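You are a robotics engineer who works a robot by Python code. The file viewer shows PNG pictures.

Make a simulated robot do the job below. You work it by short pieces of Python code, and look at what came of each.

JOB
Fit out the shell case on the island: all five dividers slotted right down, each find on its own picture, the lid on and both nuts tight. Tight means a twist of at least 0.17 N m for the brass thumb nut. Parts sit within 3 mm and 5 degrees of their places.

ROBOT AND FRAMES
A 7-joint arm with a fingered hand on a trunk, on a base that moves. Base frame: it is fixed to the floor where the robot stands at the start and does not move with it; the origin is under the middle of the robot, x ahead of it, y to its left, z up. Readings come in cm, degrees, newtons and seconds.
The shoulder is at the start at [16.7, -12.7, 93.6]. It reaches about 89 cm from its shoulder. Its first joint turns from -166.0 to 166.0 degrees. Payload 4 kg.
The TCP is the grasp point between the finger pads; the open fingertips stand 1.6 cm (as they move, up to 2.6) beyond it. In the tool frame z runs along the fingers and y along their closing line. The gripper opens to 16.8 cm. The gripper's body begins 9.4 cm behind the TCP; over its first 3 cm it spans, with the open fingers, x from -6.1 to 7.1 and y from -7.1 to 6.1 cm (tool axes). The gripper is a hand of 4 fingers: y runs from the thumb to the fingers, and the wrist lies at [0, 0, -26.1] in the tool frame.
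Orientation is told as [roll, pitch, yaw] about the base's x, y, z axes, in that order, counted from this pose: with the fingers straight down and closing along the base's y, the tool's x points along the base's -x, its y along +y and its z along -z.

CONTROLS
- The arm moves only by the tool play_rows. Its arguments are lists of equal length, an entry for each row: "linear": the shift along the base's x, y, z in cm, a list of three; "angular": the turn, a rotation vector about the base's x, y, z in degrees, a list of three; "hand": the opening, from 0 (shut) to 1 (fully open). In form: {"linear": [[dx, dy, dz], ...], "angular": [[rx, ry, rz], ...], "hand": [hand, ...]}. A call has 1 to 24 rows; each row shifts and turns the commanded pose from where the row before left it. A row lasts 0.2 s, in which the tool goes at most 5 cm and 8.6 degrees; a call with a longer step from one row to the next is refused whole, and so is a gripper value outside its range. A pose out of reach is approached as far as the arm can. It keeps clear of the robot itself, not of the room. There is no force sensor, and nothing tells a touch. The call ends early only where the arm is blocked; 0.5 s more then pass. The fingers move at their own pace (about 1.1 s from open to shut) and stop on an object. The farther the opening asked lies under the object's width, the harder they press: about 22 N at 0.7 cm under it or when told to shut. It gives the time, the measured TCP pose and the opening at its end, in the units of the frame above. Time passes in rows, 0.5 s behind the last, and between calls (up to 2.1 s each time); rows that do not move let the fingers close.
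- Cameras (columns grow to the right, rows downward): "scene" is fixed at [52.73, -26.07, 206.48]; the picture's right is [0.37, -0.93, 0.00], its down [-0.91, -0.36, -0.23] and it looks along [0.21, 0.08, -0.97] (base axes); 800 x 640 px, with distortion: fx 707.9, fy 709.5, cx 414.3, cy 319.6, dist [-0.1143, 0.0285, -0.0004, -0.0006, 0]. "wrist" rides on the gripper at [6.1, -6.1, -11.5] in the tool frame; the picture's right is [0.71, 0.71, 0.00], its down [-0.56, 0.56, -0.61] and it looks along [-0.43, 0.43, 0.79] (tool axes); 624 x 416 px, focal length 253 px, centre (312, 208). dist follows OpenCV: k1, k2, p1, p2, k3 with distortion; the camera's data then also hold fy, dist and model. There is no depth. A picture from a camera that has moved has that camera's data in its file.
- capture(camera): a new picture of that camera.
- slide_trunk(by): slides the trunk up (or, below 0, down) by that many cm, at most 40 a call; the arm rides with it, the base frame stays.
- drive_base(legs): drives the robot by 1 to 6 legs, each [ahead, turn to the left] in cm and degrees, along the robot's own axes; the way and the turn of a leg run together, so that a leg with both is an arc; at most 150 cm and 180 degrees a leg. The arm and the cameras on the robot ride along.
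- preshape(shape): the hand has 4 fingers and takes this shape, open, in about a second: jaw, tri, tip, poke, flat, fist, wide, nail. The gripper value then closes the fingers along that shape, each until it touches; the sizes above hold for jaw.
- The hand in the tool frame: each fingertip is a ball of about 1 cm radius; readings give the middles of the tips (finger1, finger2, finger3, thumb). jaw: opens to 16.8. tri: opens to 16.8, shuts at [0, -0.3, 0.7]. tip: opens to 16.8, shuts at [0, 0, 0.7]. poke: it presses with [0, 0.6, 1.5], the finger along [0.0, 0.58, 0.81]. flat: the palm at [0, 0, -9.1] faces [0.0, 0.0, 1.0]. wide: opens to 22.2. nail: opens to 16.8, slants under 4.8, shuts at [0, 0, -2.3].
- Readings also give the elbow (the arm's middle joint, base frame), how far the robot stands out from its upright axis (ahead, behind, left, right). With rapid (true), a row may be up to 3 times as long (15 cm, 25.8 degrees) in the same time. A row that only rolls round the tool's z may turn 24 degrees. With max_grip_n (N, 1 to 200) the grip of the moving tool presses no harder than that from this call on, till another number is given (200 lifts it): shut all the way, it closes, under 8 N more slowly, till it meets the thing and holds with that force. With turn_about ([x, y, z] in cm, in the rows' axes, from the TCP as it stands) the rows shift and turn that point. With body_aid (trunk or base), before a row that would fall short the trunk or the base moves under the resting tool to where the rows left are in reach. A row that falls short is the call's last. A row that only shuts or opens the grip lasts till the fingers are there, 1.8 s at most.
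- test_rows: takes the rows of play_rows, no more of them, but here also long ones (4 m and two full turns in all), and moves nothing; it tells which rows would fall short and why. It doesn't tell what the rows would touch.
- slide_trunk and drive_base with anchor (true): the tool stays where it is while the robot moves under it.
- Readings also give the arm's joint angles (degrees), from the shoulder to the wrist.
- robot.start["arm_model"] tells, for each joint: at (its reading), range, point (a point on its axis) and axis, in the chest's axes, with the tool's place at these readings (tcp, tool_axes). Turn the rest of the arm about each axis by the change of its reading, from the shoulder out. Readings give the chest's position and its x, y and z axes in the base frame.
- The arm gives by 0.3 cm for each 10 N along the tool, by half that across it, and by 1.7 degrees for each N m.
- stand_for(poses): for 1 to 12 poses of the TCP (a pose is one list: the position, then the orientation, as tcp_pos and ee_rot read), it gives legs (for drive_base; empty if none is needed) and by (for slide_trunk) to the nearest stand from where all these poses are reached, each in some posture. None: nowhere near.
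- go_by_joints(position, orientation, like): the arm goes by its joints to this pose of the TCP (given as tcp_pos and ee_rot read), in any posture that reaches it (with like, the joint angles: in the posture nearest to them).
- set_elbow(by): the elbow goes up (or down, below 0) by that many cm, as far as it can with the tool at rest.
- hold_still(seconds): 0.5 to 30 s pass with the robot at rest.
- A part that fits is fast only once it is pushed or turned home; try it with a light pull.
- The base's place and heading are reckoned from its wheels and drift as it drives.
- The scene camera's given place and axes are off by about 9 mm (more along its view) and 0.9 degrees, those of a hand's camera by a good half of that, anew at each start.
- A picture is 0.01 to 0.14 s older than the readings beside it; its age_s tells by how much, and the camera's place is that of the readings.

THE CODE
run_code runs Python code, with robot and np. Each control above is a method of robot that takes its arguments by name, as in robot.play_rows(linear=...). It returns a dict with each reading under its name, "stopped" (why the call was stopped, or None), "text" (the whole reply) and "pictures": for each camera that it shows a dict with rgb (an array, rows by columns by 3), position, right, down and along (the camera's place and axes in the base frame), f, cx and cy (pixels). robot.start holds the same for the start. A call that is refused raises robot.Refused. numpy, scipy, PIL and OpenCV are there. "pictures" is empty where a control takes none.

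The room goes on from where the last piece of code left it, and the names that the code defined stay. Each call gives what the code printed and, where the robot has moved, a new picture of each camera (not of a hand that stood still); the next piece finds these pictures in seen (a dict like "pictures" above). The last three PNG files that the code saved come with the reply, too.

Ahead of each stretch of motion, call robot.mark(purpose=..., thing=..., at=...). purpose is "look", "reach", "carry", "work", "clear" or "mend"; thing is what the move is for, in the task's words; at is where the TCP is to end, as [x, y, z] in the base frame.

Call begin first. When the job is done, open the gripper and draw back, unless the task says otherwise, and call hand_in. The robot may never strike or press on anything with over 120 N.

Request:
begin()

```text
The code runs in /workdir/runs/start0.
time_s: 0.0
tcp_pos: [41.69, -18.79, 114.16]
ee_rot: [0.1, 0.0, 0.0]
grip_width: 16.77
shape: jaw
fingertips: [[9.29, 0.04, 0.68], [-0.02, 9.32, 0.68], [-9.37, -0.01, 0.71], [0.01, -9.32, 0.69]]
joint angles: [49.9, -36.3, -8.8, 81.1, 0.0, 107.8, -103.6]
elbow: [16.07, -12.65, 128.17]
trunk travel left (down, up): [-50.0, 9.0]
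robot x, y, heading: [-0.17, -0.19, 0.2]
stands out: [52.2, 25.5, 26.7, 29.3]
chest position: [-0.14, -0.02, 101.59]
chest axes: [[1.0, 0.0, 0.0], [0.0, 1.0, 0.0], [0.0, 0.0, 1.0]]
at 0 s; pictures: scene, wrist
```

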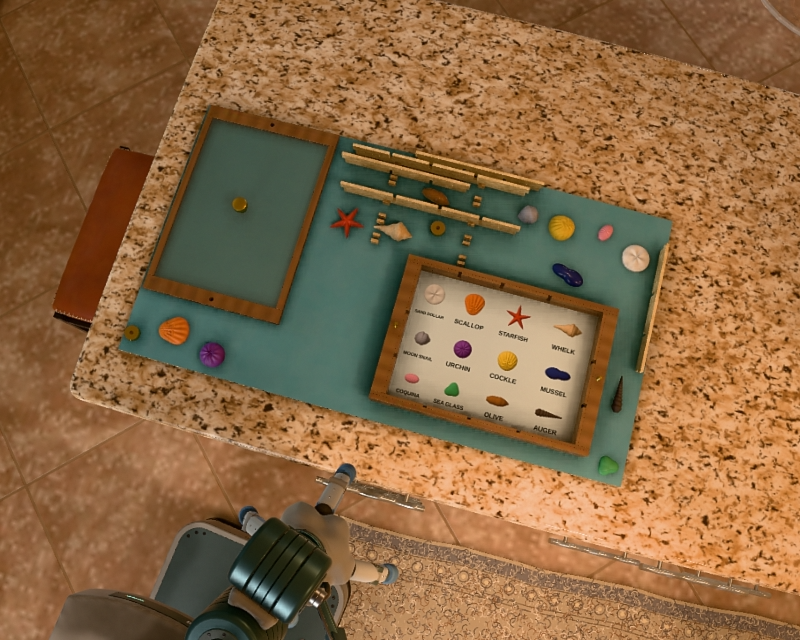

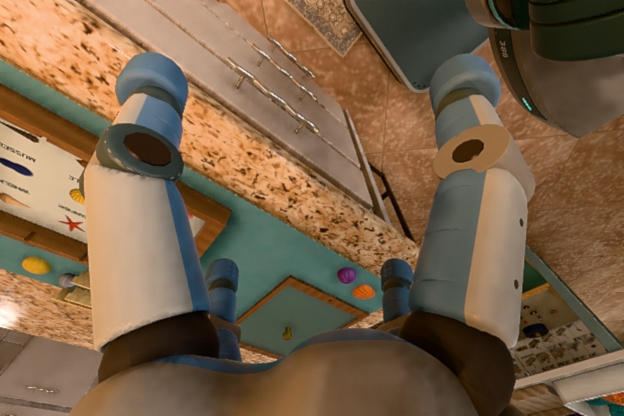

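```python
from PIL import Image
import cv2
st=robot.start
for k,v in st.items():
    if k!='pictures': print(k, ':', v)
for c,p in st['pictures'].items():
    print(c,{k:(v if k!='rgb' else v.shape) for k,v in p.items()})
def crop(rgb,x0,y0,x1,y1,s,name):
    im=Image.fromarray(rgb).crop((x0,y0,x1,y1)).resize((int((x1-x0)*s),int((y1-y0)*s)),Image.BICUBIC)
    im.save(name)
S=st['pictures']['scene']['rgb']
crop(S,320,120,560,290,5,'a.png')
crop(S,350,230,690,490,4,'b.png')
crop(S,110,90,370,390,4,'c.png')
```

```text
stopped : None
text : time_s: 0.0
tcp_pos: [41.69, -18.79, 114.16]
ee_rot: [0.1, 0.0, 0.0]
grip_width: 16.77
shape: jaw
fingertips: [[9.29, 0.04, 0.68], [-0.02, 9.32, 0.68], [-9.37, -0.01, 0.71], [0.01, -9.32, 0.69]]
joint angles: [49.9, -36.3, -8.8, 81.1, 0.0, 107.8, -103.6]
elbow: [16.07, -12.65, 128.17]
trunk travel left (down, up): [-50.0, 9.0]
robot x, y, heading: [-0.17, -0.19, 0.2]
stands out: [52.2, 25.5, 26.7, 29.3]
chest position: [-0.14, -0.02, 101.59]
chest axes: [[1.0, 0.0, 0.0], [0.0, 1.0, 0.0], [0.0, 0.0, 1.0]]
time_s : 0.0
tcp_pos : [41.69, -18.79, 114.16]
ee_rot : [0.1, 0.0, 0.0]
grip_width : 16.77
shape : jaw
fingertips : [[9.29, 0.04, 0.68], [-0.02, 9.32, 0.68], [-9.37, -0.01, 0.71], [0.01, -9.32, 0.69]]
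joint angles : [49.9, -36.3, -8.8, 81.1, 0.0, 107.8, -103.6]
elbow : [16.07, -12.65, 128.17]
trunk travel left (down, up) : [-50.0, 9.0]
robot x, y, heading : [-0.17, -0.19, 0.2]
stands out : [52.2, 25.5, 26.7, 29.3]
chest position : [-0.14, -0.02, 101.59]
chest axes : [[1.0, 0.0, 0.0], [0.0, 1.0, 0.0], [0.0, 0.0, 1.0]]
arm_model : {'at': [49.95, -36.35, -8.81, 81.05, -0.02, 107.75, -103.58], 'range': [[-164.0, 164.0], [-135.0, 135.0], [-84.0, 118.0], [2.0, 147.0], [-84.0, 84.0], [-115.0, 115.0], [-172.0, 172.0]], 'point': [[6.0, 0.0, -15.97], [16.68, -12.7, -7.97], [16.68, -12.7, 0.01], [16.23, -12.59, 26.48], [34.74, -17.07, 36.35], [41.68, -18.75, 38.63], [41.68, -18.75, 31.63]], 'axis': [[0.0, 0.0, -1.0], [0.0, 0.0, -1.0], [0.2351, 0.972, 0.0], [0.2351, 0.972, 0.0], [0.2964, -0.0717, -0.9524], [0.2348, 0.972, -0.0001], [0.0001, -0.0002, -1.0]], 'slides': [False, False, False, False, False, False, False], 'tcp': [41.68, -18.75, 12.56], 'tool_axes': [[-1.0, 0.0, -0.0001], [0.0, 1.0, -0.0002], [0.0001, -0.0002, -1.0]]}
scene {'position': array([ 52.73, -26.07, 206.48]), 'right': array([ 0.3686, -0.9296,  0.    ]), 'down': array([-0.905 , -0.3589, -0.2284]), 'along': array([ 0.2123,  0.0842, -0.9736]), 'f': 707.9, 'cx': 414.3, 'cy': 319.6, 'fy': 709.5, 'dist': array([-0.1143,  0.0285, -0.0004, -0.0006,  0.    ]), 'model': 'radial', 'age_s': 0.043, 'rgb': (640, 800, 3)}
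wrist {'position': array([ 35.71, -24.83, 125.53]), 'right': array([-0.7066,  0.7076, -0.0008]), 'down': array([0.5575, 0.5573, 0.6153]), 'along': array([ 0.4359,  0.4344, -0.7883]), 'f': 253.0, 'cx': 312.0, 'cy': 208.0, 'age_s': 0.041, 'rgb': (416, 624, 3)}
at 0 s; pictures: a.png, b.png, c.png
```

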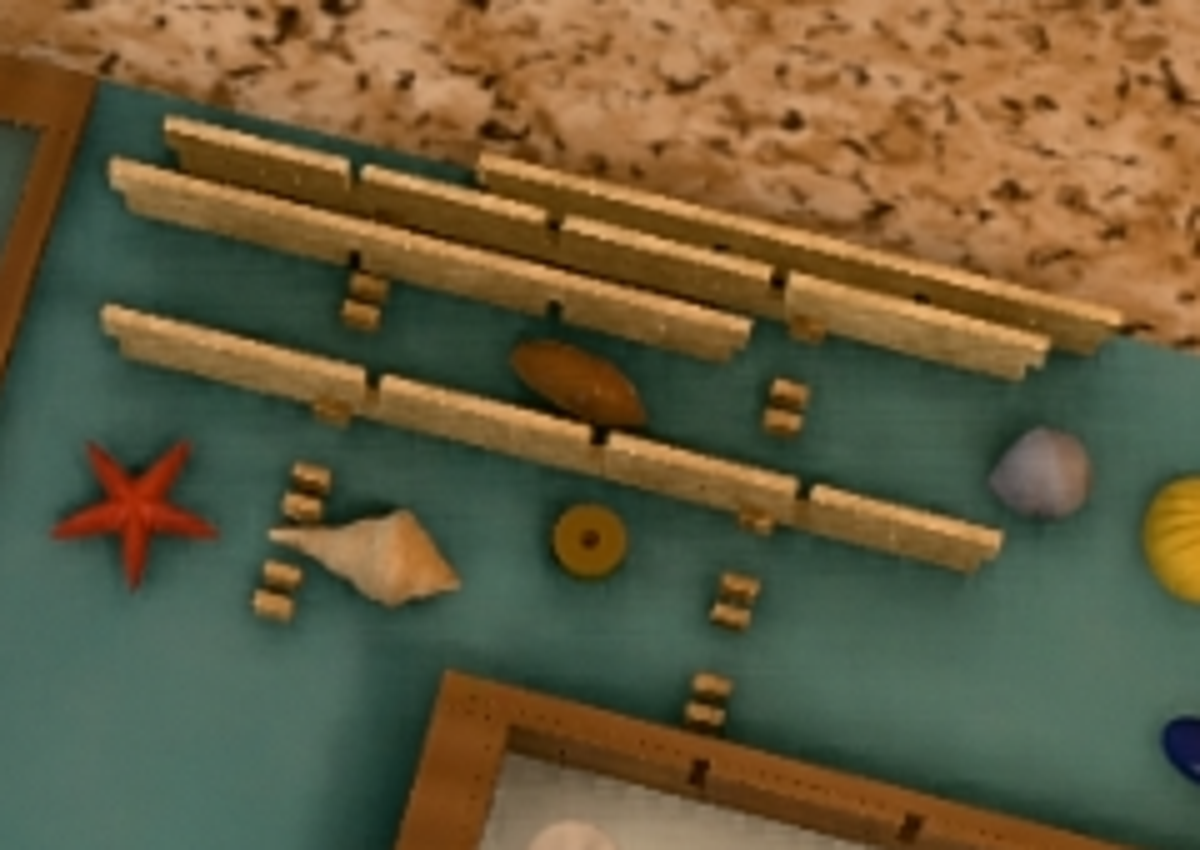

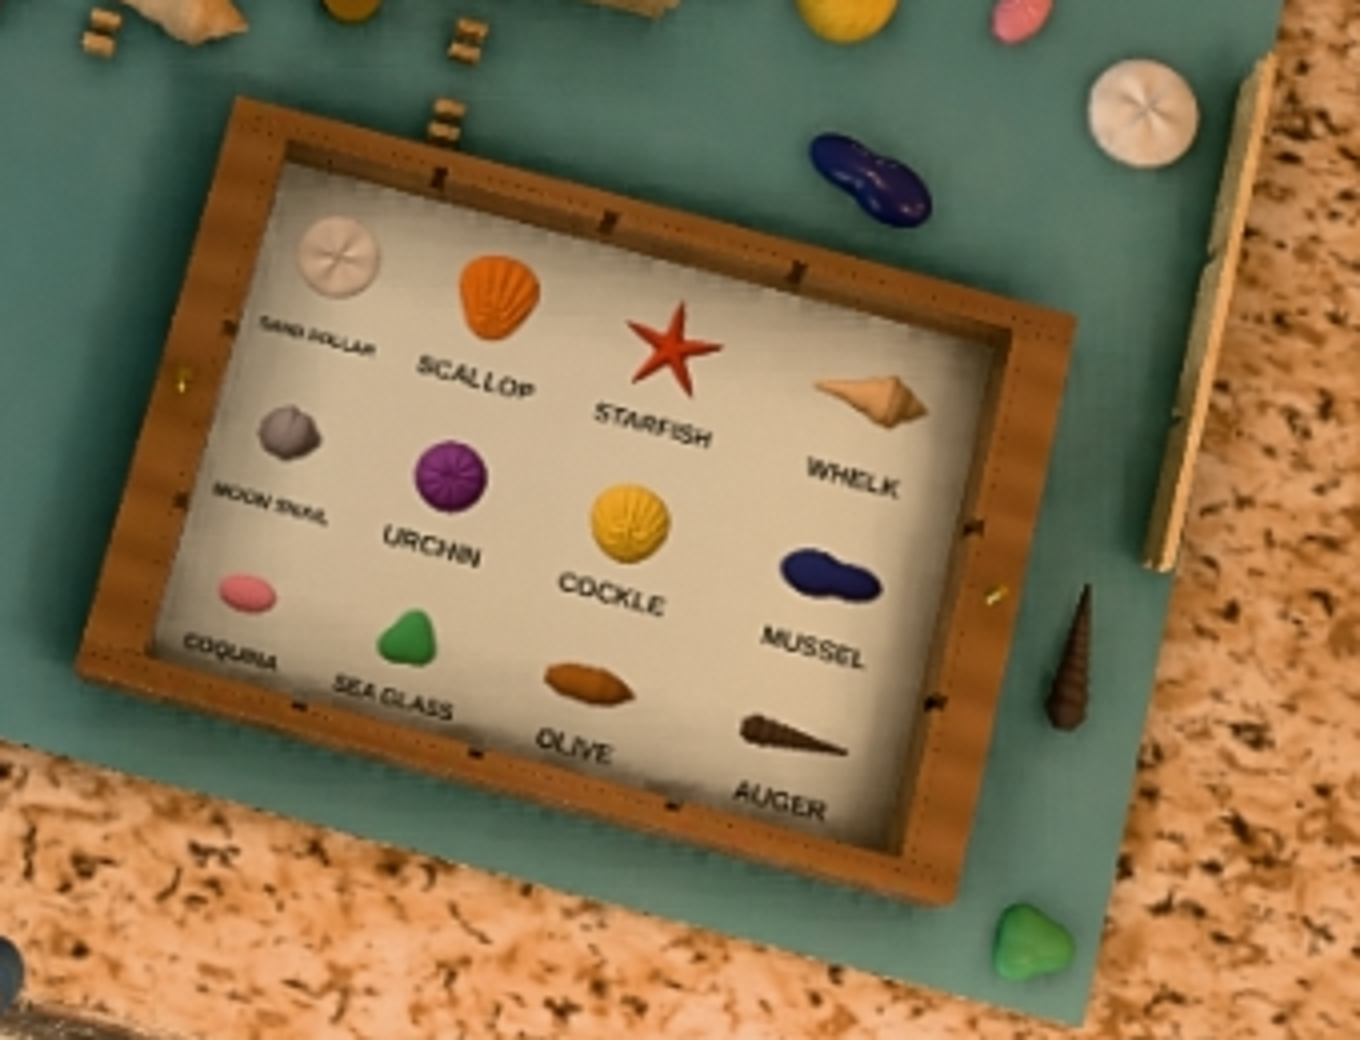

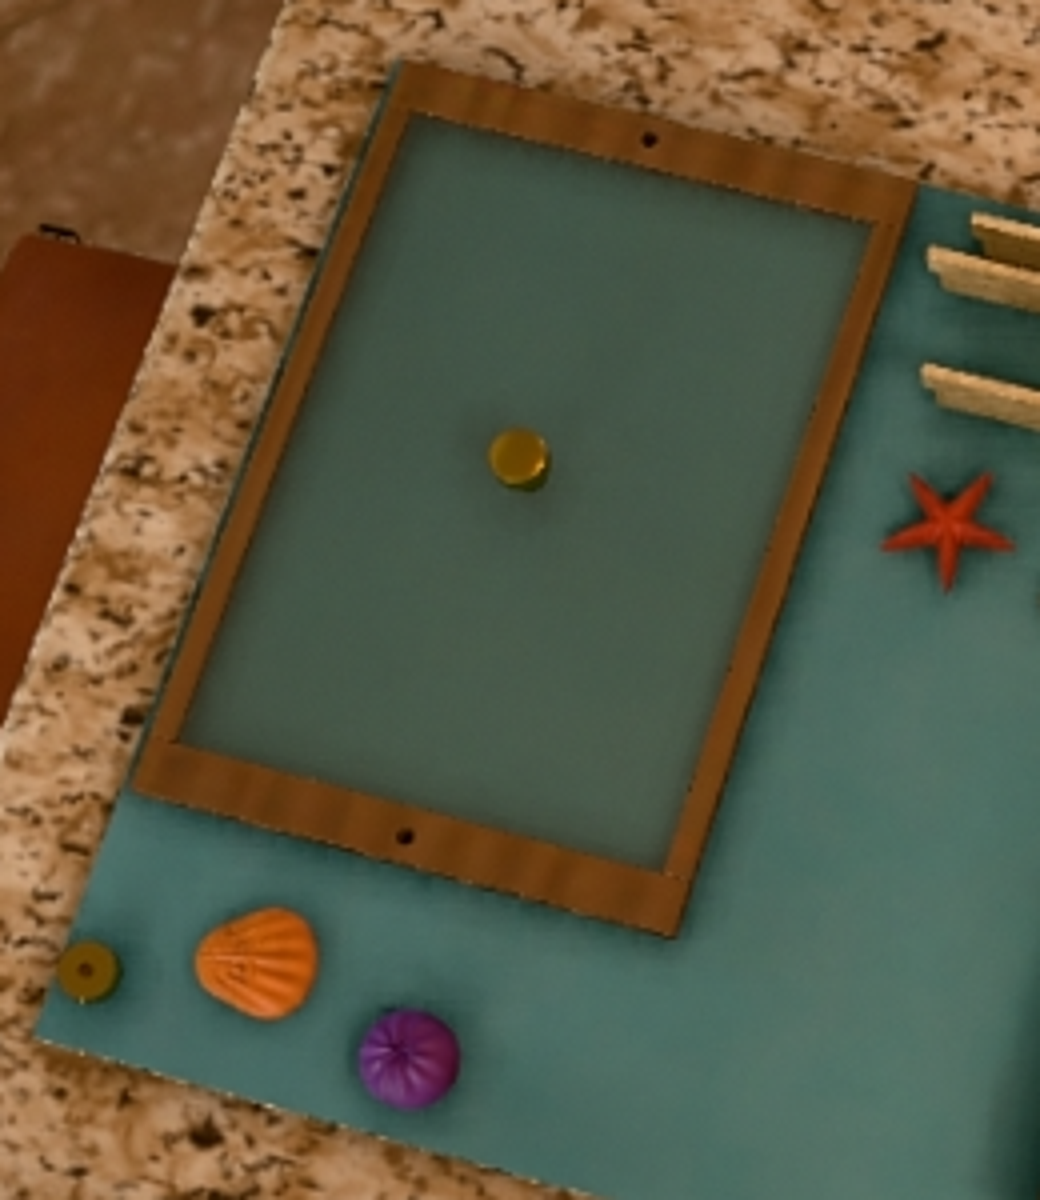

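```python
from scipy.spatial.transform import Rotation as Rot
from scipy.optimize import least_squares
import copy
def camR(c): 
    R=np.array([c['right'],c['down'],c['along']],float)
    u,s,vt=np.linalg.svd(R); return u@vt
def proj(c,P):
    P=np.atleast_2d(np.array(P,float))
    q=(P-np.array(c['position']))@camR(c).T
    x=q[:,0]/q[:,2]; y=q[:,1]/q[:,2]
    if 'dist' in c and c['dist'] is not None:
        k1,k2,p1,p2,k3=c['dist']; r2=x*x+y*y
        d=1+k1*r2+k2*r2**2+k3*r2**3
        x,y=x*d+2*p1*x*y+p2*(r2+2*x*x), y*d+p1*(r2+2*y*y)+2*p2*x*y
    return np.stack([c['cx']+c['f']*x,c['cy']+c.get('fy',c['f'])*y],1)
def ray(c,uv):
    xd=(uv[0]-c['cx'])/c['f']; yd=(uv[1]-c['cy'])/c.get('fy',c['f'])
    x,y=xd,yd
    if 'dist' in c and c['dist'] is not None:
        k1,k2,p1,p2,k3=c['dist']
        for _ in range(30):
            r2=x*x+y*y; d=1+k1*r2+k2*r2**2+k3*r2**3
            x=(xd-2*p1*x*y-p2*(r2+2*x*x))/d; y=(yd-p1*(r2+2*y*y)-2*p2*x*y)/d
    v=camR(c).T@np.array([x,y,1.]); return v/np.linalg.norm(v)
def back(c,uv,z):
    v=ray(c,uv); p=np.array(c['position'],float); return p+v*(z-p[2])/v[2]
def tri(obs):
    A=np.zeros((3,3)); b=np.zeros(3)
    for c,uv in obs:
        v=ray(c,uv); M=np.eye(3)-np.outer(v,v); A+=M; b+=M@np.array(c['position'])
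    P=np.linalg.solve(A,b)
    return P,[np.round(proj(c,P)[0]-uv,1) for c,uv in obs]
sc0=st['pictures']['scene']; w0=st['pictures']['wrist']
crop(w0['rgb'],180,180,460,380,4,'a.png')
crop(w0['rgb'],0,100,130,320,5,'b.png')
for n,a,b in [('urchin',(211.5,354.5),(347,275)),('scallop',(174.5,330.5),(363.5,292)),('cockle',(561.5,227.5),(36,265)),('starpic',(518,317),(71,224)),('knob',(239.5,204),(287,331))]:
    print(n,tri([(sc0,a),(w0,b)]))
```

```text
urchin (array([60.53095318, 11.79022154, 92.75433649]), [array([ 6.5, -2.5]), array([5.4, 0.8])])
scallop (array([61.99759382, 19.45337337, 92.46587511]), [array([ 6.8, -3. ]), array([5.5, 0.6])])
cockle (array([101.37280751, -34.46812157,  93.61654234]), [array([4.1, 2.3]), array([4.6, 2.2])])
starpic (array([ 83.74929278, -32.67719065,  94.17876182]), [array([3.8, 2.3]), array([4.6, 2.7])])
knob (array([85.87153026, 17.921791  , 93.6902887 ]), [array([ 7.9, -1.2]), array([5.1, 1.3])])
at 0 s; pictures: a.png, b.png
```

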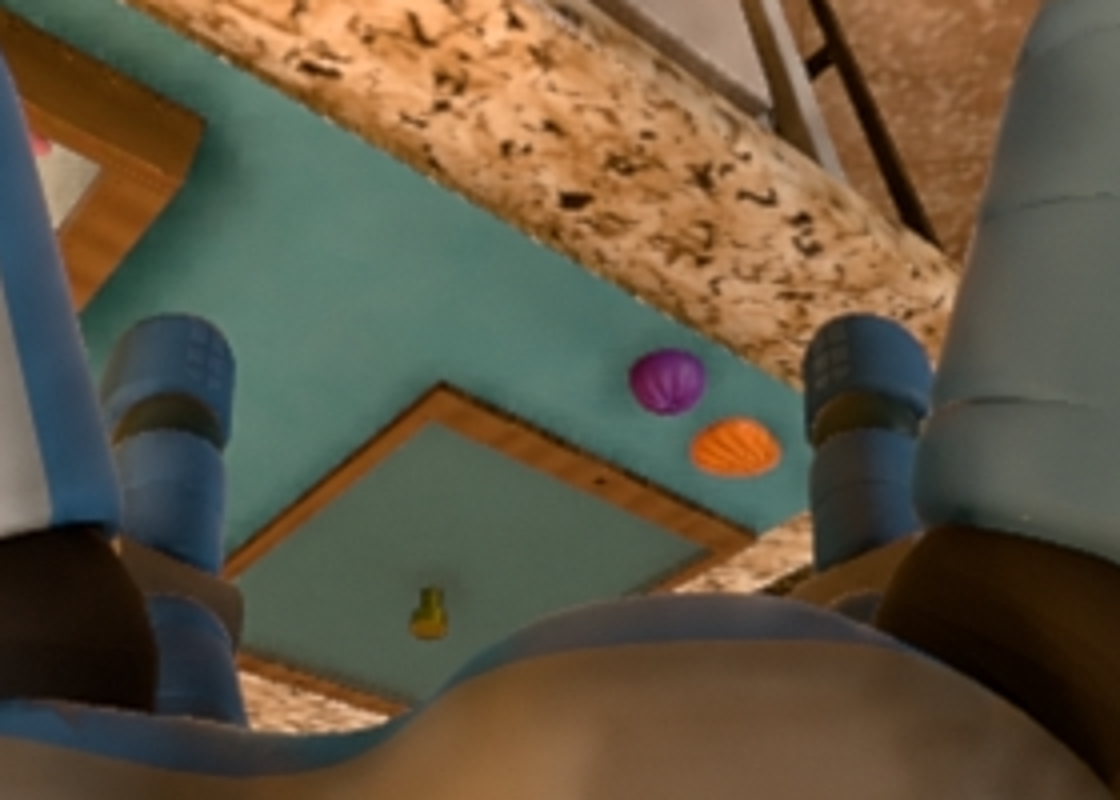

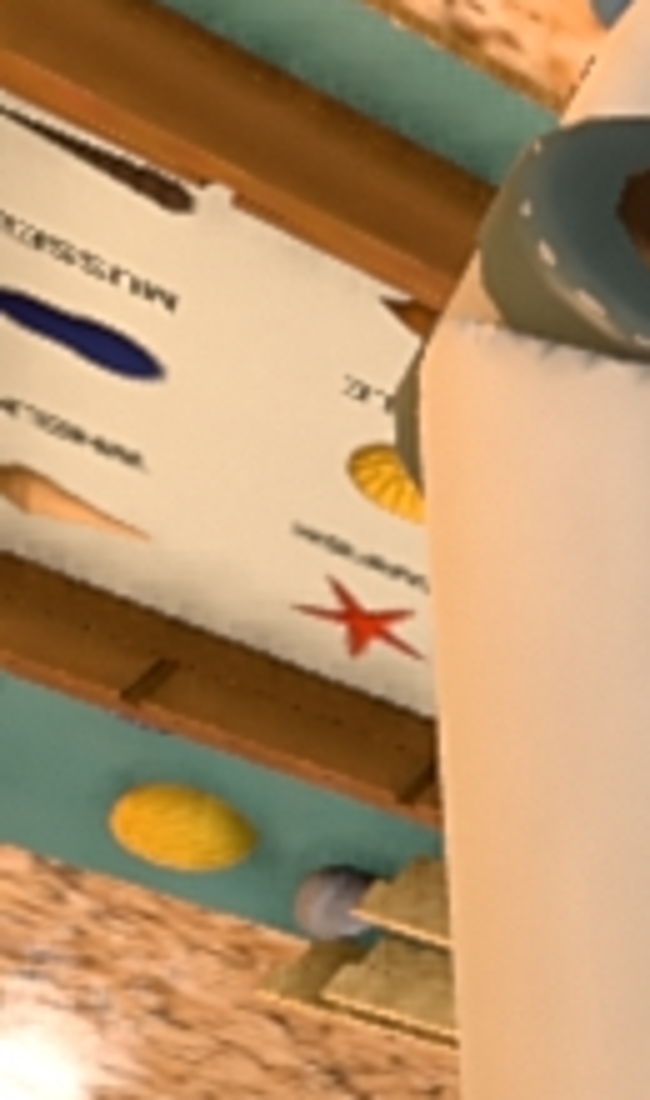

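```python
from PIL import ImageDraw
def ortho(c,xr,yr,z,s,name=None,grid=5):
    # picture: up = +x, left = +y
    xs=np.arange(xr[1],xr[0],-1/s); ys=np.arange(yr[1],yr[0],-1/s)
    X,Y=np.meshgrid(xs,ys,indexing='ij')
    P=np.stack([X.ravel(),Y.ravel(),np.full(X.size,z)],1)
    uv=proj(c,P).astype(np.float32)
    dep=(P-np.array(c['position']))@np.array(c['along'])
    uv[dep<=0]=-100
    im=cv2.remap(c['rgb'],uv[:,0].reshape(X.shape),uv[:,1].reshape(X.shape),cv2.INTER_CUBIC)
    im=Image.fromarray(im); d=ImageDraw.Draw(im)
    if grid:
        for x in np.arange(np.ceil(xr[0]/grid)*grid,xr[1],grid):
            r=(xr[1]-x)*s; d.line([(0,r),(8,r)],fill='white'); d.text((10,r-5),'%g'%x,fill='white')
            for y in np.arange(np.ceil(yr[0]/grid)*grid,yr[1],grid):
                cc=(yr[1]-y)*s; d.line([(cc-2,r),(cc+2,r)],fill='cyan'); d.line([(cc,r-2),(cc,r+2)],fill='cyan')
        for y in np.arange(np.ceil(yr[0]/grid)*grid,yr[1],grid):
            cc=(yr[1]-y)*s; d.line([(cc,0),(cc,8)],fill='white'); d.text((cc-8,10),'%g'%y,fill='white')
    if name: im.save(name)
    return im
ortho(sc0,(45,120),(-70,40),92.3,13,'a.png');
```

```text
at 0 s; pictures: a.png
```

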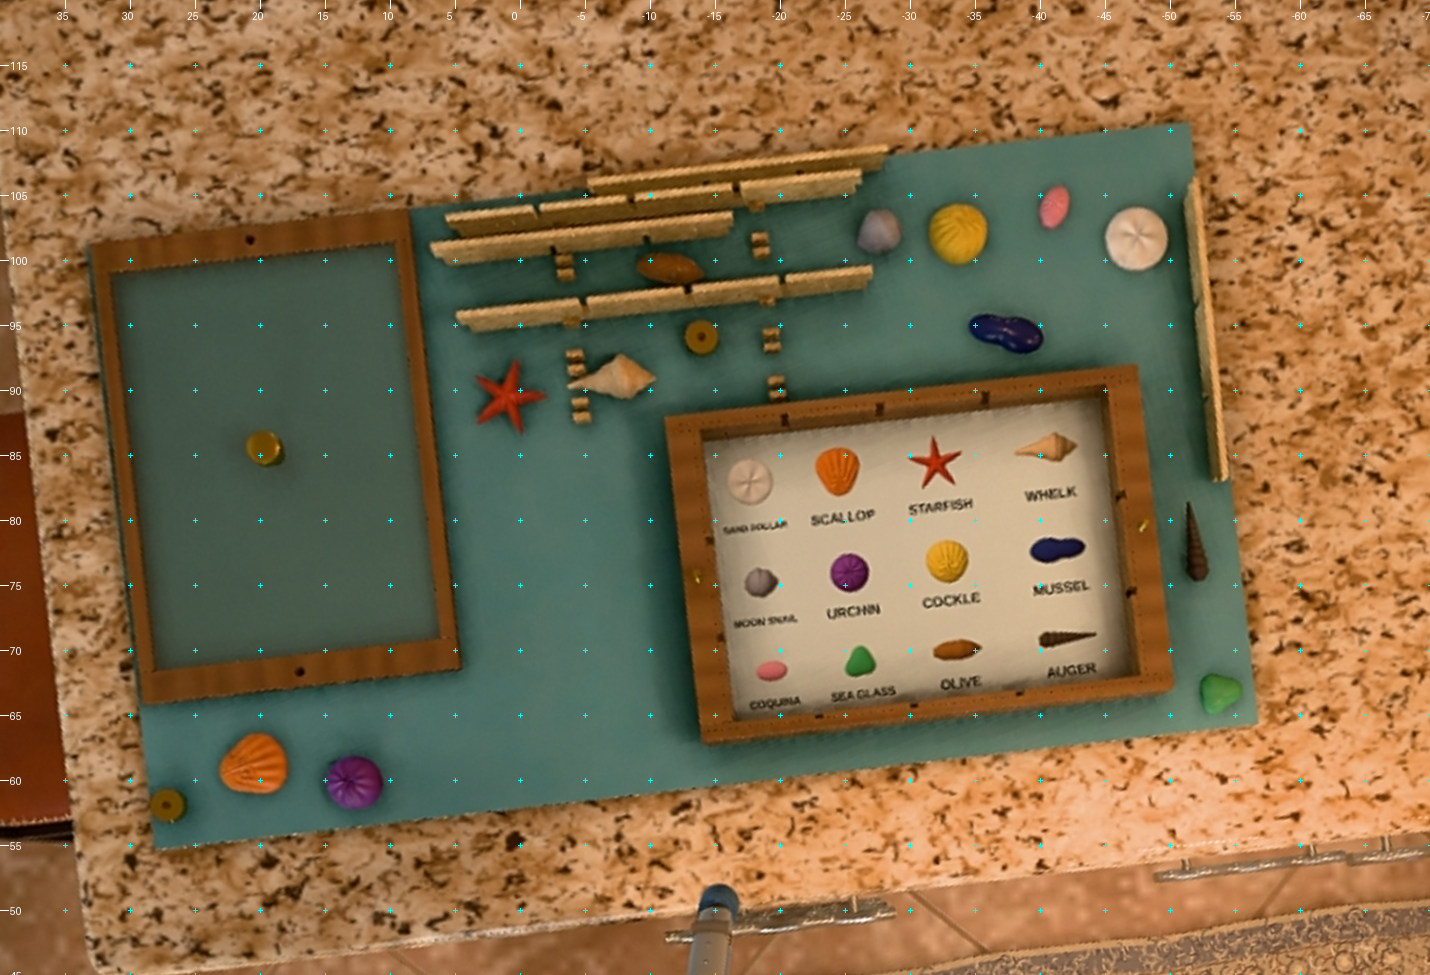

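```python
poses=[[96,-11,95,0,0,96],[104,-11,95,0,0,96],[106,-17,95,0,0,96],[94,-53,95,0,0,6],[101.5,-47.5,93,0,0,6],[104,-41,93,0,0,6],[58,27,93,0,0,6],[85,19,97,0,0,6],[67,-54,93,0,0,6],[76,-31,110,0,0,6]]
for p in poses:
    try: r=robot.stand_for(poses=[p]); print(p, r['text'] if isinstance(r,dict) else r)
    except Exception as e: print(p,e)
try: print(robot.stand_for(poses=poses))
except Exception as e: print(e)
crop(S,40,440,480,640,3,'a.png')
crop(w0['rgb'],200,0,624,260,3,'b.png')
```

```text
[96, -11, 95, 0, 0, 96] legs: None
by: None
[104, -11, 95, 0, 0, 96] legs: None
by: None
[106, -17, 95, 0, 0, 96] legs: None
by: None
[94, -53, 95, 0, 0, 6] legs: [[0.0, -59.0], [43.73, 0.0], [0.0, 74.0]]
by: 0.0
[101.5, -47.5, 93, 0, 0, 6] legs: None
by: None
[104, -41, 93, 0, 0, 6] legs: None
by: None
[58, 27, 93, 0, 0, 6] legs: [[0.0, 63.4], [16.77, 0.0], [0.0, -63.4]]
by: 0.0
[85, 19, 97, 0, 0, 6] legs: [[0.0, 53.1], [37.5, 0.0], [0.0, -23.1]]
by: 0.0
[67, -54, 93, 0, 0, 6] legs: [[0.0, -45.0], [21.21, 0.0], [0.0, 45.0]]
by: 0.0
[76, -31, 110, 0, 0, 6] legs: [[0.0, -59.0], [43.73, 0.0], [0.0, 74.0]]
by: 0.0
{'stopped': None, 'text': 'legs: None\nby: None', 'legs': None, 'by': None, 'pictures': {}}
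at 0 s; pictures: scene, wrist, a.png, b.png
```

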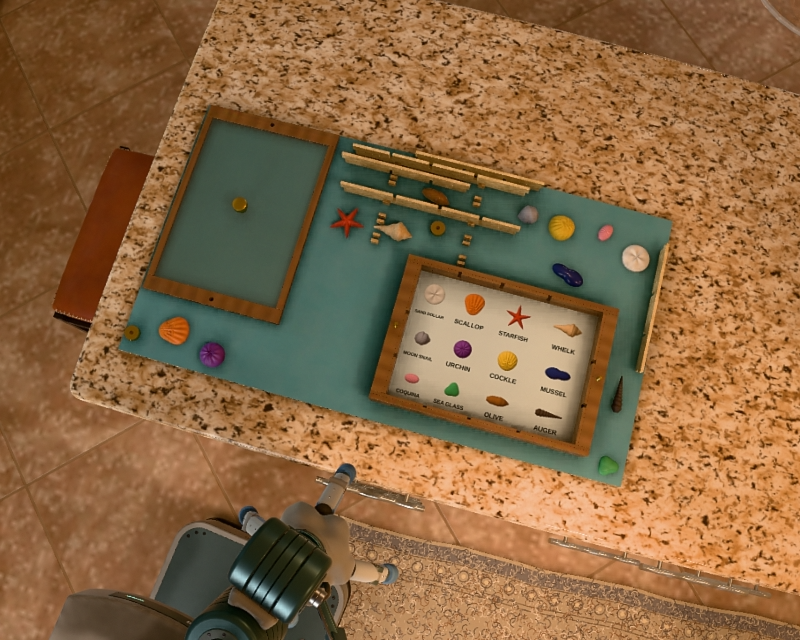

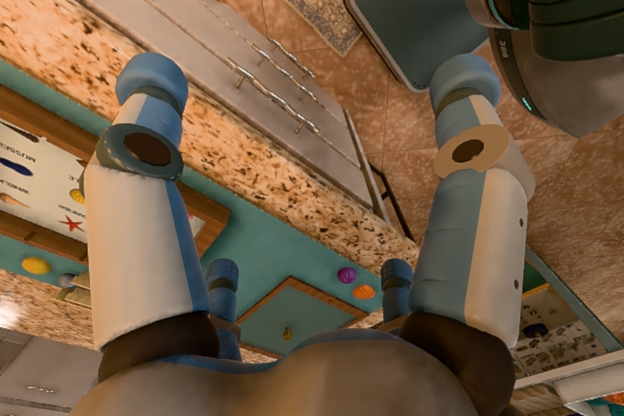

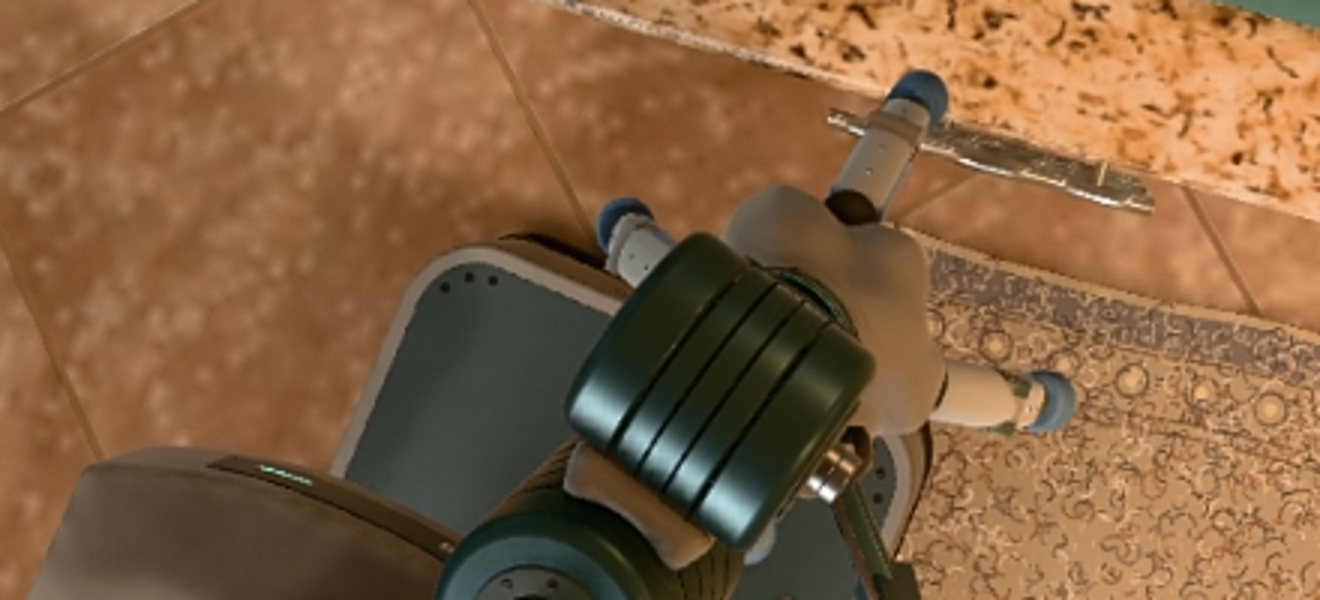

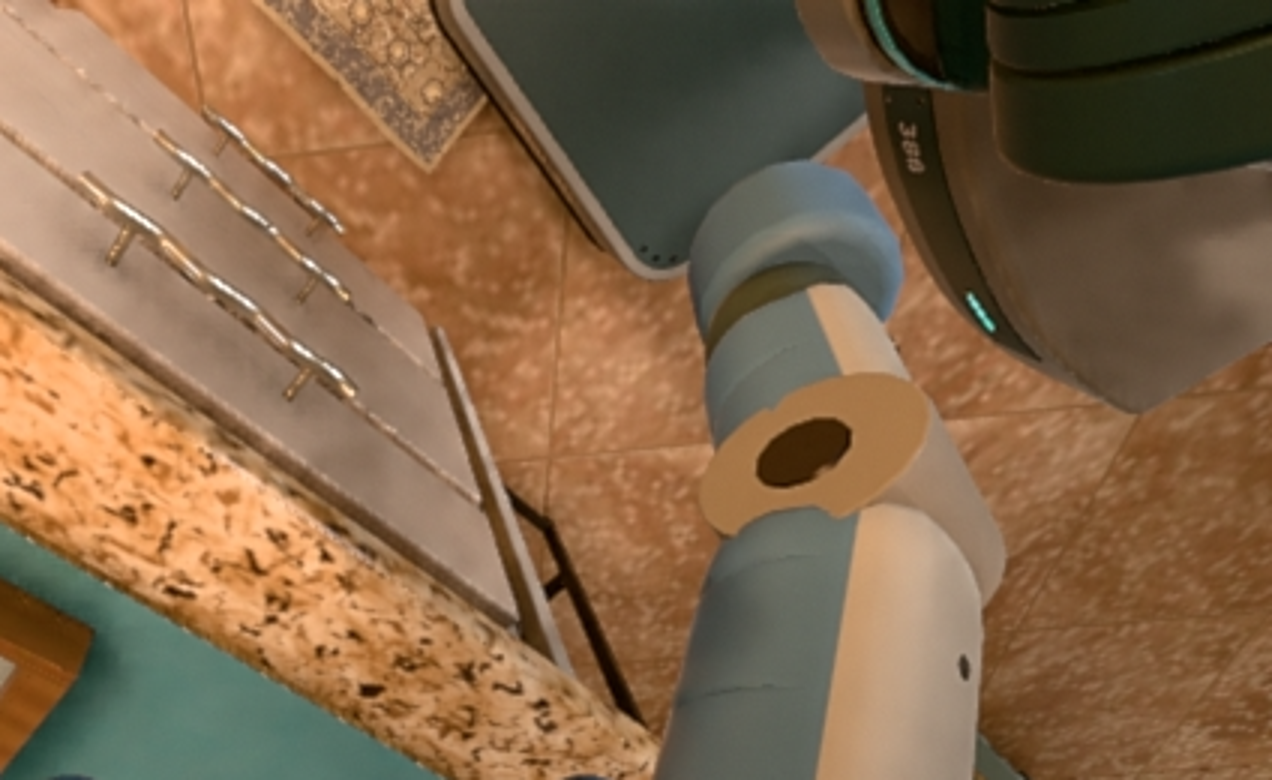

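```python
print(tri([(sc0,(196.3,532.3)),(w0,(419,85.7))]))
for z in (20,25,30):
    print(z,[np.round(back(sc0,uv,z),1) for uv in [(40+470/3,440+245/3),(40+615/3,440+300/3),(40+400/3,440+300/3),(40+330/3,440+470/3),(40+925/3,440+440/3),(40+560/3,440+238/3),(40+935/3,440+470/3)]])
# handle end
print('handle',tri([(sc0,(40+828/3,440+118/3)),(w0,(200+352/3,395/3))]), tri([(sc0,(40+1152/3,440+205/3)),(w0,(200+82/3,178/3))]))
print('chest corner',tri([(sc0,(40+90/3,440+465/3)),(w0,(200+1137/3,412/3))]))
print('chest light',tri([(sc0,(40+285/3,440+474/3)),(w0,(200+982/3,312/3))]))
for uv in [(450,0),(800,88),(72,393),(218,0),(800,590),(400,490)]: print(uv,back(sc0,uv,92).round(1))
am=st['arm_model']
def fk(q,full=False):
    T=np.eye(4); pts=[]
    for i in range(7):
        a=np.array(am['axis'][i]); p=np.array(am['point'][i])
        pts.append(T[:3,:3]@p+T[:3,3])
        R=Rot.from_rotvec(a/np.linalg.norm(a)*np.radians(q[i]-am['at'][i])).as_matrix()
        M=np.eye(4); M[:3,:3]=R; M[:3,3]=p-R@p
        T=T@M
    pos=T[:3,:3]@np.array(am['tcp'])+T[:3,3]; R=T[:3,:3]@np.array(am['tool_axes']).T
    return (pos,R,np.array(pts)) if full else (pos,R)
print(fk([0,0,0,0,0,0,0],True))
print(fk([0,0,60,2,0,115,0],True))
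```

```text
(array([21.33892051, 21.64936268, 17.93769344]), [array([ 3.5, -3.9]), array([ 3.5, -1.5])])
20 [array([22.9, 22.6, 20. ]), array([23.6,  9. , 20. ]), array([16.3, 26.3, 20. ]), array([ 1. , 26.1, 20. ]), array([ 23., -20.,  20.]), array([26.5, 15.6, 20. ]), array([ 21. , -21.7,  20. ])]
25 [array([23.7, 21.3, 25. ]), array([24.3,  8.1, 25. ]), array([17.3, 24.9, 25. ]), array([ 2.4, 24.7, 25. ]), array([ 23.8, -20.1,  25. ]), array([27.2, 14.4, 25. ]), array([ 21.9, -21.8,  25. ])]
30 [array([24.5, 20. , 30. ]), array([25.1,  7.2, 30. ]), array([18.3, 23.5, 30. ]), array([ 3.8, 23.3, 30. ]), array([ 24.6, -20.3,  30. ]), array([27.9, 13.3, 30. ]), array([ 22.7, -21.9,  30. ])]
handle (array([ 47.58233316, -10.30698972,  78.2271263 ]), [array([ 5.3, -0.5]), array([4.7, 1.7])]) (array([ 49.50784628, -29.55546031,  79.89966752]), [array([2.1, 1.6]), array([1.9, 2.8])])
chest corner (array([13.46679076, 22.21597489, 81.44660099]), [array([ 1.5, -5. ]), array([ 5.8, -3.3])])
chest light (array([16.51608586, 12.56369283, 77.26989939]), [array([ 1.5, -5. ]), array([ 5.4, -3.7])])
(450, 0) [138.2   0.5  92. ]
(800, 88) [146.3 -67.5  92. ]
(72, 393) [45.  32.2 92. ]
(218, 0) [122.3  42.1  92. ]
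(800, 590) [ 59.2 -89.8  92. ]
(400, 490) [ 51.2 -24.3  92. ]
(array([ 2.26042762e+01, -2.05511846e-03,  8.09517465e+01]), array([[-3.64275598e-05, -1.00000002e+00,  3.03552913e-05],
       [ 9.99999998e-01, -3.64109531e-05, -1.11776067e-04],
       [ 1.11777170e-04,  3.03512215e-05,  1.00000002e+00]]), array([[ 6.00000000e+00,  0.00000000e+00, -1.59700000e+01],
       [ 2.25937454e+01,  3.47123799e-03, -7.97000000e+00],
       [ 2.25937454e+01,  3.47123799e-03,  1.00000000e-02],
       [ 2.61900634e+01,  4.77638668e-03,  2.62386484e+01],
       [ 2.25995761e+01,  1.73757867e-03,  4.73861256e+01],
       [ 2.26062898e+01, -2.24451255e-03,  5.48817469e+01],
       [ 2.26075114e+01, -1.83041001e-03,  6.18817468e+01]]))
(array([7.20808646e+01, 1.78941877e-03, 5.87060068e-01]), array([[-1.46888831e-05,  9.98631143e-01,  5.23056491e-02],
       [ 1.00000000e+00,  1.77022874e-05, -5.67663224e-05],
       [-5.76134986e-05,  5.23056479e-02, -9.98631146e-01]]), array([[ 6.00000000e+00,  0.00000000e+00, -1.59700000e+01],
       [ 2.25937454e+01,  3.47123799e-03, -7.97000000e+00],
       [ 2.25937454e+01,  3.47123799e-03,  1.00000000e-02],
       [ 4.71065802e+01,  5.82433129e-03,  1.00098214e+01],
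       [ 6.40930626e+01,  3.81645615e-03,  2.31081728e+01],
       [ 7.07144554e+01,  1.65768926e-04,  2.66212262e+01],
       [ 7.10795872e+01,  9.64885059e-04,  1.96307557e+01]]))
at 0 s; pictures: none, as the robot has not moved
```

```python
th=np.radians(6.0); nv=np.array([np.cos(th),np.sin(th),0]); tv=np.array([-np.sin(th),np.cos(th),0])
def nt(P): P=np.array(P); return np.round([P@nv,P@tv,P[2]],1)
def wb(u,v): return (200+u/3,v/3)
for uv in [wb(112,262),wb(290,397),wb(130,225),wb(308,365)]:
    print(nt(back(w0,uv,79)))
def backn(c,uv,n):
    v=ray(c,uv); p=np.array(c['position']); return p+v*(n-p@nv)/(v@nv)
for uv in [wb(130,225),wb(190,165),wb(225,130),wb(340,230),wb(350,300)]:
    print('handle',nt(backn(w0,uv,46.2)))
for uv in [wb(437,328),wb(300,200),wb(100,50),wb(480,500),wb(520,620)]:
    print('face',nt(backn(w0,uv,49.5)), nt(back(w0,uv,10)))
for uv in [wb(600,248),wb(440,20),wb(650,275)]:
    print('base',back(w0,uv,20).round(1),back(w0,uv,10).round(1))
r=robot.test_rows(linear=[[33,18.8,-18]],angular=[[0,0,0]],hand=[1]); print(r['text'])
r=robot.test_rows(linear=[[37,18.8,-18]],angular=[[0,0,0]],hand=[1]); print(r['text'])
```

```text
[ 48.9 -31.9  79. ]
[ 48.9 -19.3  79. ]
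[ 46.6 -32.   79. ]
[ 46.6 -19.6  79. ]
handle [ 46.2 -31.9  80.4]
handle [ 46.2 -32.1  58.3]
handle [ 46.2 -32.3  33.8]
handle [ 46.2 -17.2  32.1]
handle [ 46.2 -16.2  57.7]
face [49.5  3.  16.4] [50.5  4.9 10. ]
face [ 49.5 -21.2  12.8] [ 49.9 -21.   10. ]
face [ 49.5 -46.5  27.1] [ 52.4 -49.7  10. ]
face [49.5  0.5 68.7] [66.6 30.4 10. ]
face [49.5  0.9 84.9] [80.1 55.1 10. ]
base [27.4 14.2 20. ] [26.6 17.9 10. ]
base [ 27.1 -17.6  20. ] [ 26.3 -16.9  10. ]
base [24.6 21.5 20. ] [23.5 25.9 10. ]
would fall short: row 1 (row 1: the arm can't take that pose from this posture; short by 0.9 cm and 0.0 degrees; the last pose is in reach with the trunk moved by 5.0 cm; with body_aid the robot looks for a place from which the rows are in reach)
fingertips at the last pose, as now bent (base frame): [[65.4, 0.0, 95.4], [74.7, 9.3, 95.4], [84.0, 0.0, 95.4], [74.7, -9.3, 95.5]]
would fall short: row 1 (row 1: the arm can't take that pose from this posture; short by 7.1 cm and 0.0 degrees; no clear posture reaches the last pose from here; it does with the base 10.0 cm ahead and 0.0 to the left; it does with the tool turned by [0.0, -15.0, 0.0] degrees about the base axes; with body_aid the robot looks for a place from which the rows are in reach)
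fingertips at the last pose, as now bent (base frame): [[69.4, 0.0, 95.4], [78.7, 9.3, 95.4], [88.0, 0.0, 95.4], [78.7, -9.3, 95.5]]
at 0 s; pictures: scene, wrist
```

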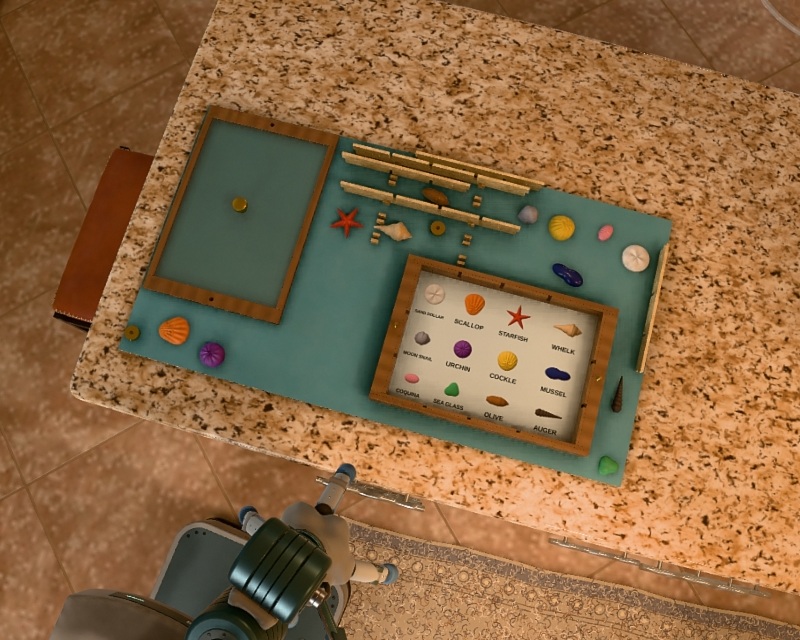

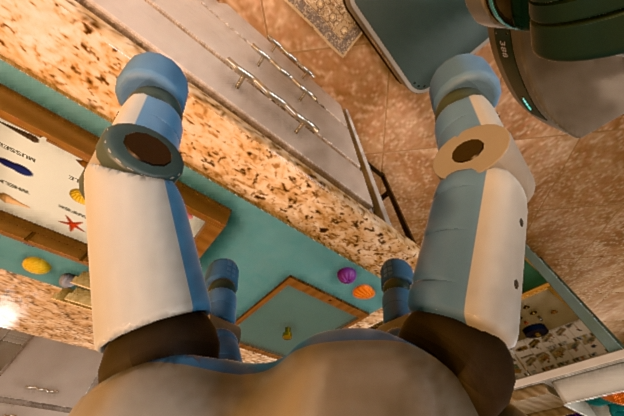

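```python
c=np.array(w0['position']); ax=np.array([16.6,-12.7])
for uv in [wb(870,83),wb(925,86),wb(985,90)]:
    v=ray(w0,uv); s=((ax-c[:2])@v[:2])/(v[:2]@v[:2]); P=c+s*v; print('tangent r',np.linalg.norm(P[:2]-ax).round(1),'z',P[2].round(1))
def cyl(uv,r):
    v=ray(w0,uv); d=c[:2]-ax; a=v[:2]@v[:2]; b=2*d@v[:2]; cc=d@d-r*r; D=b*b-4*a*cc
    return None if D<0 else (c+v*(-b-np.sqrt(D))/(2*a)).round(1)
for r_ in (5,5.5,6,6.5):
    print(r_,[cyl(wb(*p),r_) for p in [(797,2),(810,50),(835,72),(868,2),(885,45)]])
crop(w0['rgb'],440,0,624,160,6,'a.png')
```

```text
tangent r 6.6 z 87.8
tangent r 6.5 z 91.4
tangent r 6.5 z 94.6
5 [array([ 21.6, -12. ,  84.9]), None, None, array([ 21.5, -11.8,  90. ]), None]
5.5 [array([ 22.1, -12.5,  86.4]), None, None, array([ 22.1, -12.3,  91.4]), array([21.3, -9.8, 89.2])]
6 [array([ 22.6, -13. ,  87.9]), array([ 22.1, -10.4,  85.6]), None, array([ 22.6, -12.8,  92.7]), array([ 22.3, -10.9,  91.9])]
6.5 [array([ 23.1, -13.4,  89.2]), array([ 22.9, -11.2,  88. ]), array([22.3, -9.5, 87.3]), array([ 23.1, -13.2,  93.9]), array([ 23. , -11.6,  93.6])]
at 0 s; pictures: a.png
```

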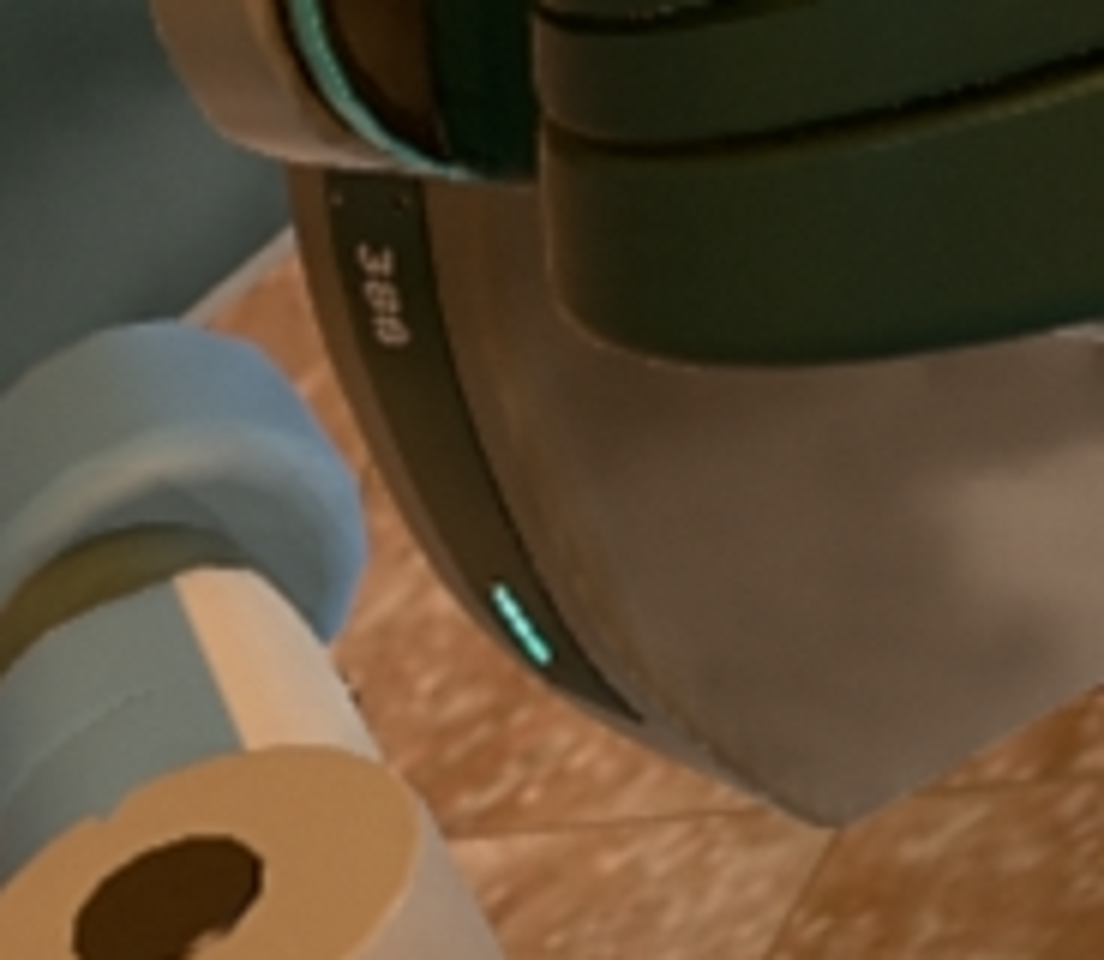

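```python
def simlegs(p,legs):
    x,y,h=p; h=np.radians(h)
    for d,a in legs:
        a=np.radians(a)
        if abs(a)<1e-9: x+=d*np.cos(h); y+=d*np.sin(h)
        else: R=d/a; x+=R*(np.sin(h+a)-np.sin(h)); y+=-R*(np.cos(h+a)-np.cos(h)); h+=a
    return np.array([x,y,np.degrees(h)])
tgt=13.0*nv-28.5*tv
def mk(v): 
    a1=v[0]; a2=5.8-a1
    return [[float(abs(np.radians(a1))*4),float(a1)],[float(v[1]),0.0],[float(abs(np.radians(a2))*4),float(a2)]]
s=least_squares(lambda v:simlegs([-0.17,-0.19,0.2],mk(v))[:2]-tgt[:2],[-70,23]); legs=mk(s.x); print(legs,tgt)
LOG=[]
def show(r):
    print({k:r.get(k) for k in ['stopped','time_s','tcp_pos','ee_rot','grip_width','joint angles','robot x, y, heading','chest position']})
state=dict(st)
def upd(r):
    global state
    state={k:v for k,v in r.items() if k!='pictures'}
    return r
robot.mark(purpose='reach',thing='first long divider',at=[float(v) for v in (tgt+42*nv-18.6*tv)[:2]]+[123.0])
r=upd(robot.slide_trunk(by=8.9)); show(r)
PICS=[]
def snap(tag,cams=('wrist','scene')):
    d={'tag':tag}
    for c in cams:
        r=robot.capture(camera=c); d[c]=r['pictures'][c]
        d['state']={k:v for k,v in r.items() if k not in('pictures','text')}
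    if 'tcp_pos' not in d['state']: d['state']=dict(state)
    PICS.append(d); return d
PICS.append({'tag':'start','wrist':w0,'scene':sc0,'state':{k:v for k,v in st.items() if k!='pictures'}})
d=snap('up'); print(d['state'].keys())
r=upd(robot.drive_base(legs=legs)); print(r['text'])
d=snap('drive1')
```

```text
[[4.854708567234598, -69.53857791713634], [23.127199572570603, 0.0], [5.259624953697283, 75.33857791713633]] [ 15.90784584 -26.985004     0.        ]
{'stopped': None, 'time_s': 1.6, 'tcp_pos': [41.71, -18.83, 122.93], 'ee_rot': [0.1, 0.0, 0.0], 'grip_width': 16.77, 'joint angles': [50.1, -36.5, -8.7, 81.0, 0.0, 107.7, -103.5], 'robot x, y, heading': [-0.17, -0.19, 0.2], 'chest position': [-0.04, 0.06, 110.35]}
dict_keys(['stopped', 'text', 'time_s', 'tcp_pos', 'ee_rot', 'grip_width', 'shape', 'fingertips', 'joint angles', 'elbow', 'trunk travel left (down, up)', 'robot x, y, heading', 'stands out', 'chest position', 'chest axes'])
time_s: 9.7
tcp_pos: [58.2, -43.12, 123.06]
ee_rot: [-0.1, 0.0, 3.5]
grip_width: 16.77
shape: jaw
fingertips: [[9.29, 0.04, 0.68], [-0.02, 9.32, 0.68], [-9.37, -0.01, 0.71], [0.01, -9.32, 0.69]]
joint angles: [50.1, -36.5, -8.8, 81.1, -0.1, 107.7, -103.5]
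elbow: [32.44, -38.54, 136.96]
trunk travel left (down, up): [-58.9, 0.1]
robot x, y, heading: [15.5, -26.99, 3.6]
stands out: [52.1, 26.3, 26.7, 29.3]
chest position: [15.39, -26.95, 110.49]
chest axes: [[0.9982, 0.0608, 0.0003], [-0.0608, 0.9982, 0.0002], [-0.0002, -0.0002, 1.0]]
at 10 s; pictures: scene, wrist
```

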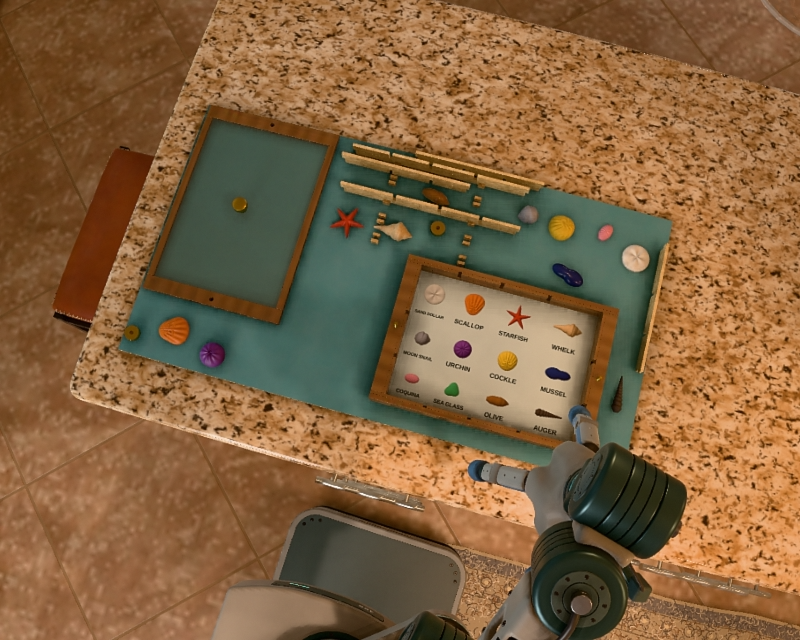

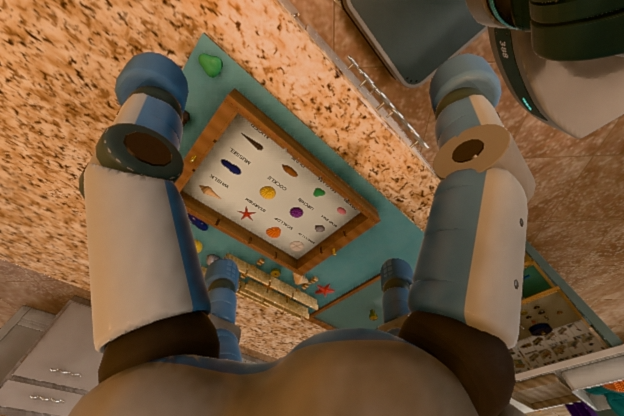

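```python
d=PICS[-1]; s1=d['scene']; w1=d['wrist']
crop(s1['rgb'],260,460,500,620,5,'a.png')
crop(w1['rgb'],260,0,480,180,5,'b.png')
ortho(s1,(20,55),(-60,5),20,16,'c.png');
```

```text
at 10 s; pictures: a.png, b.png, c.png
```

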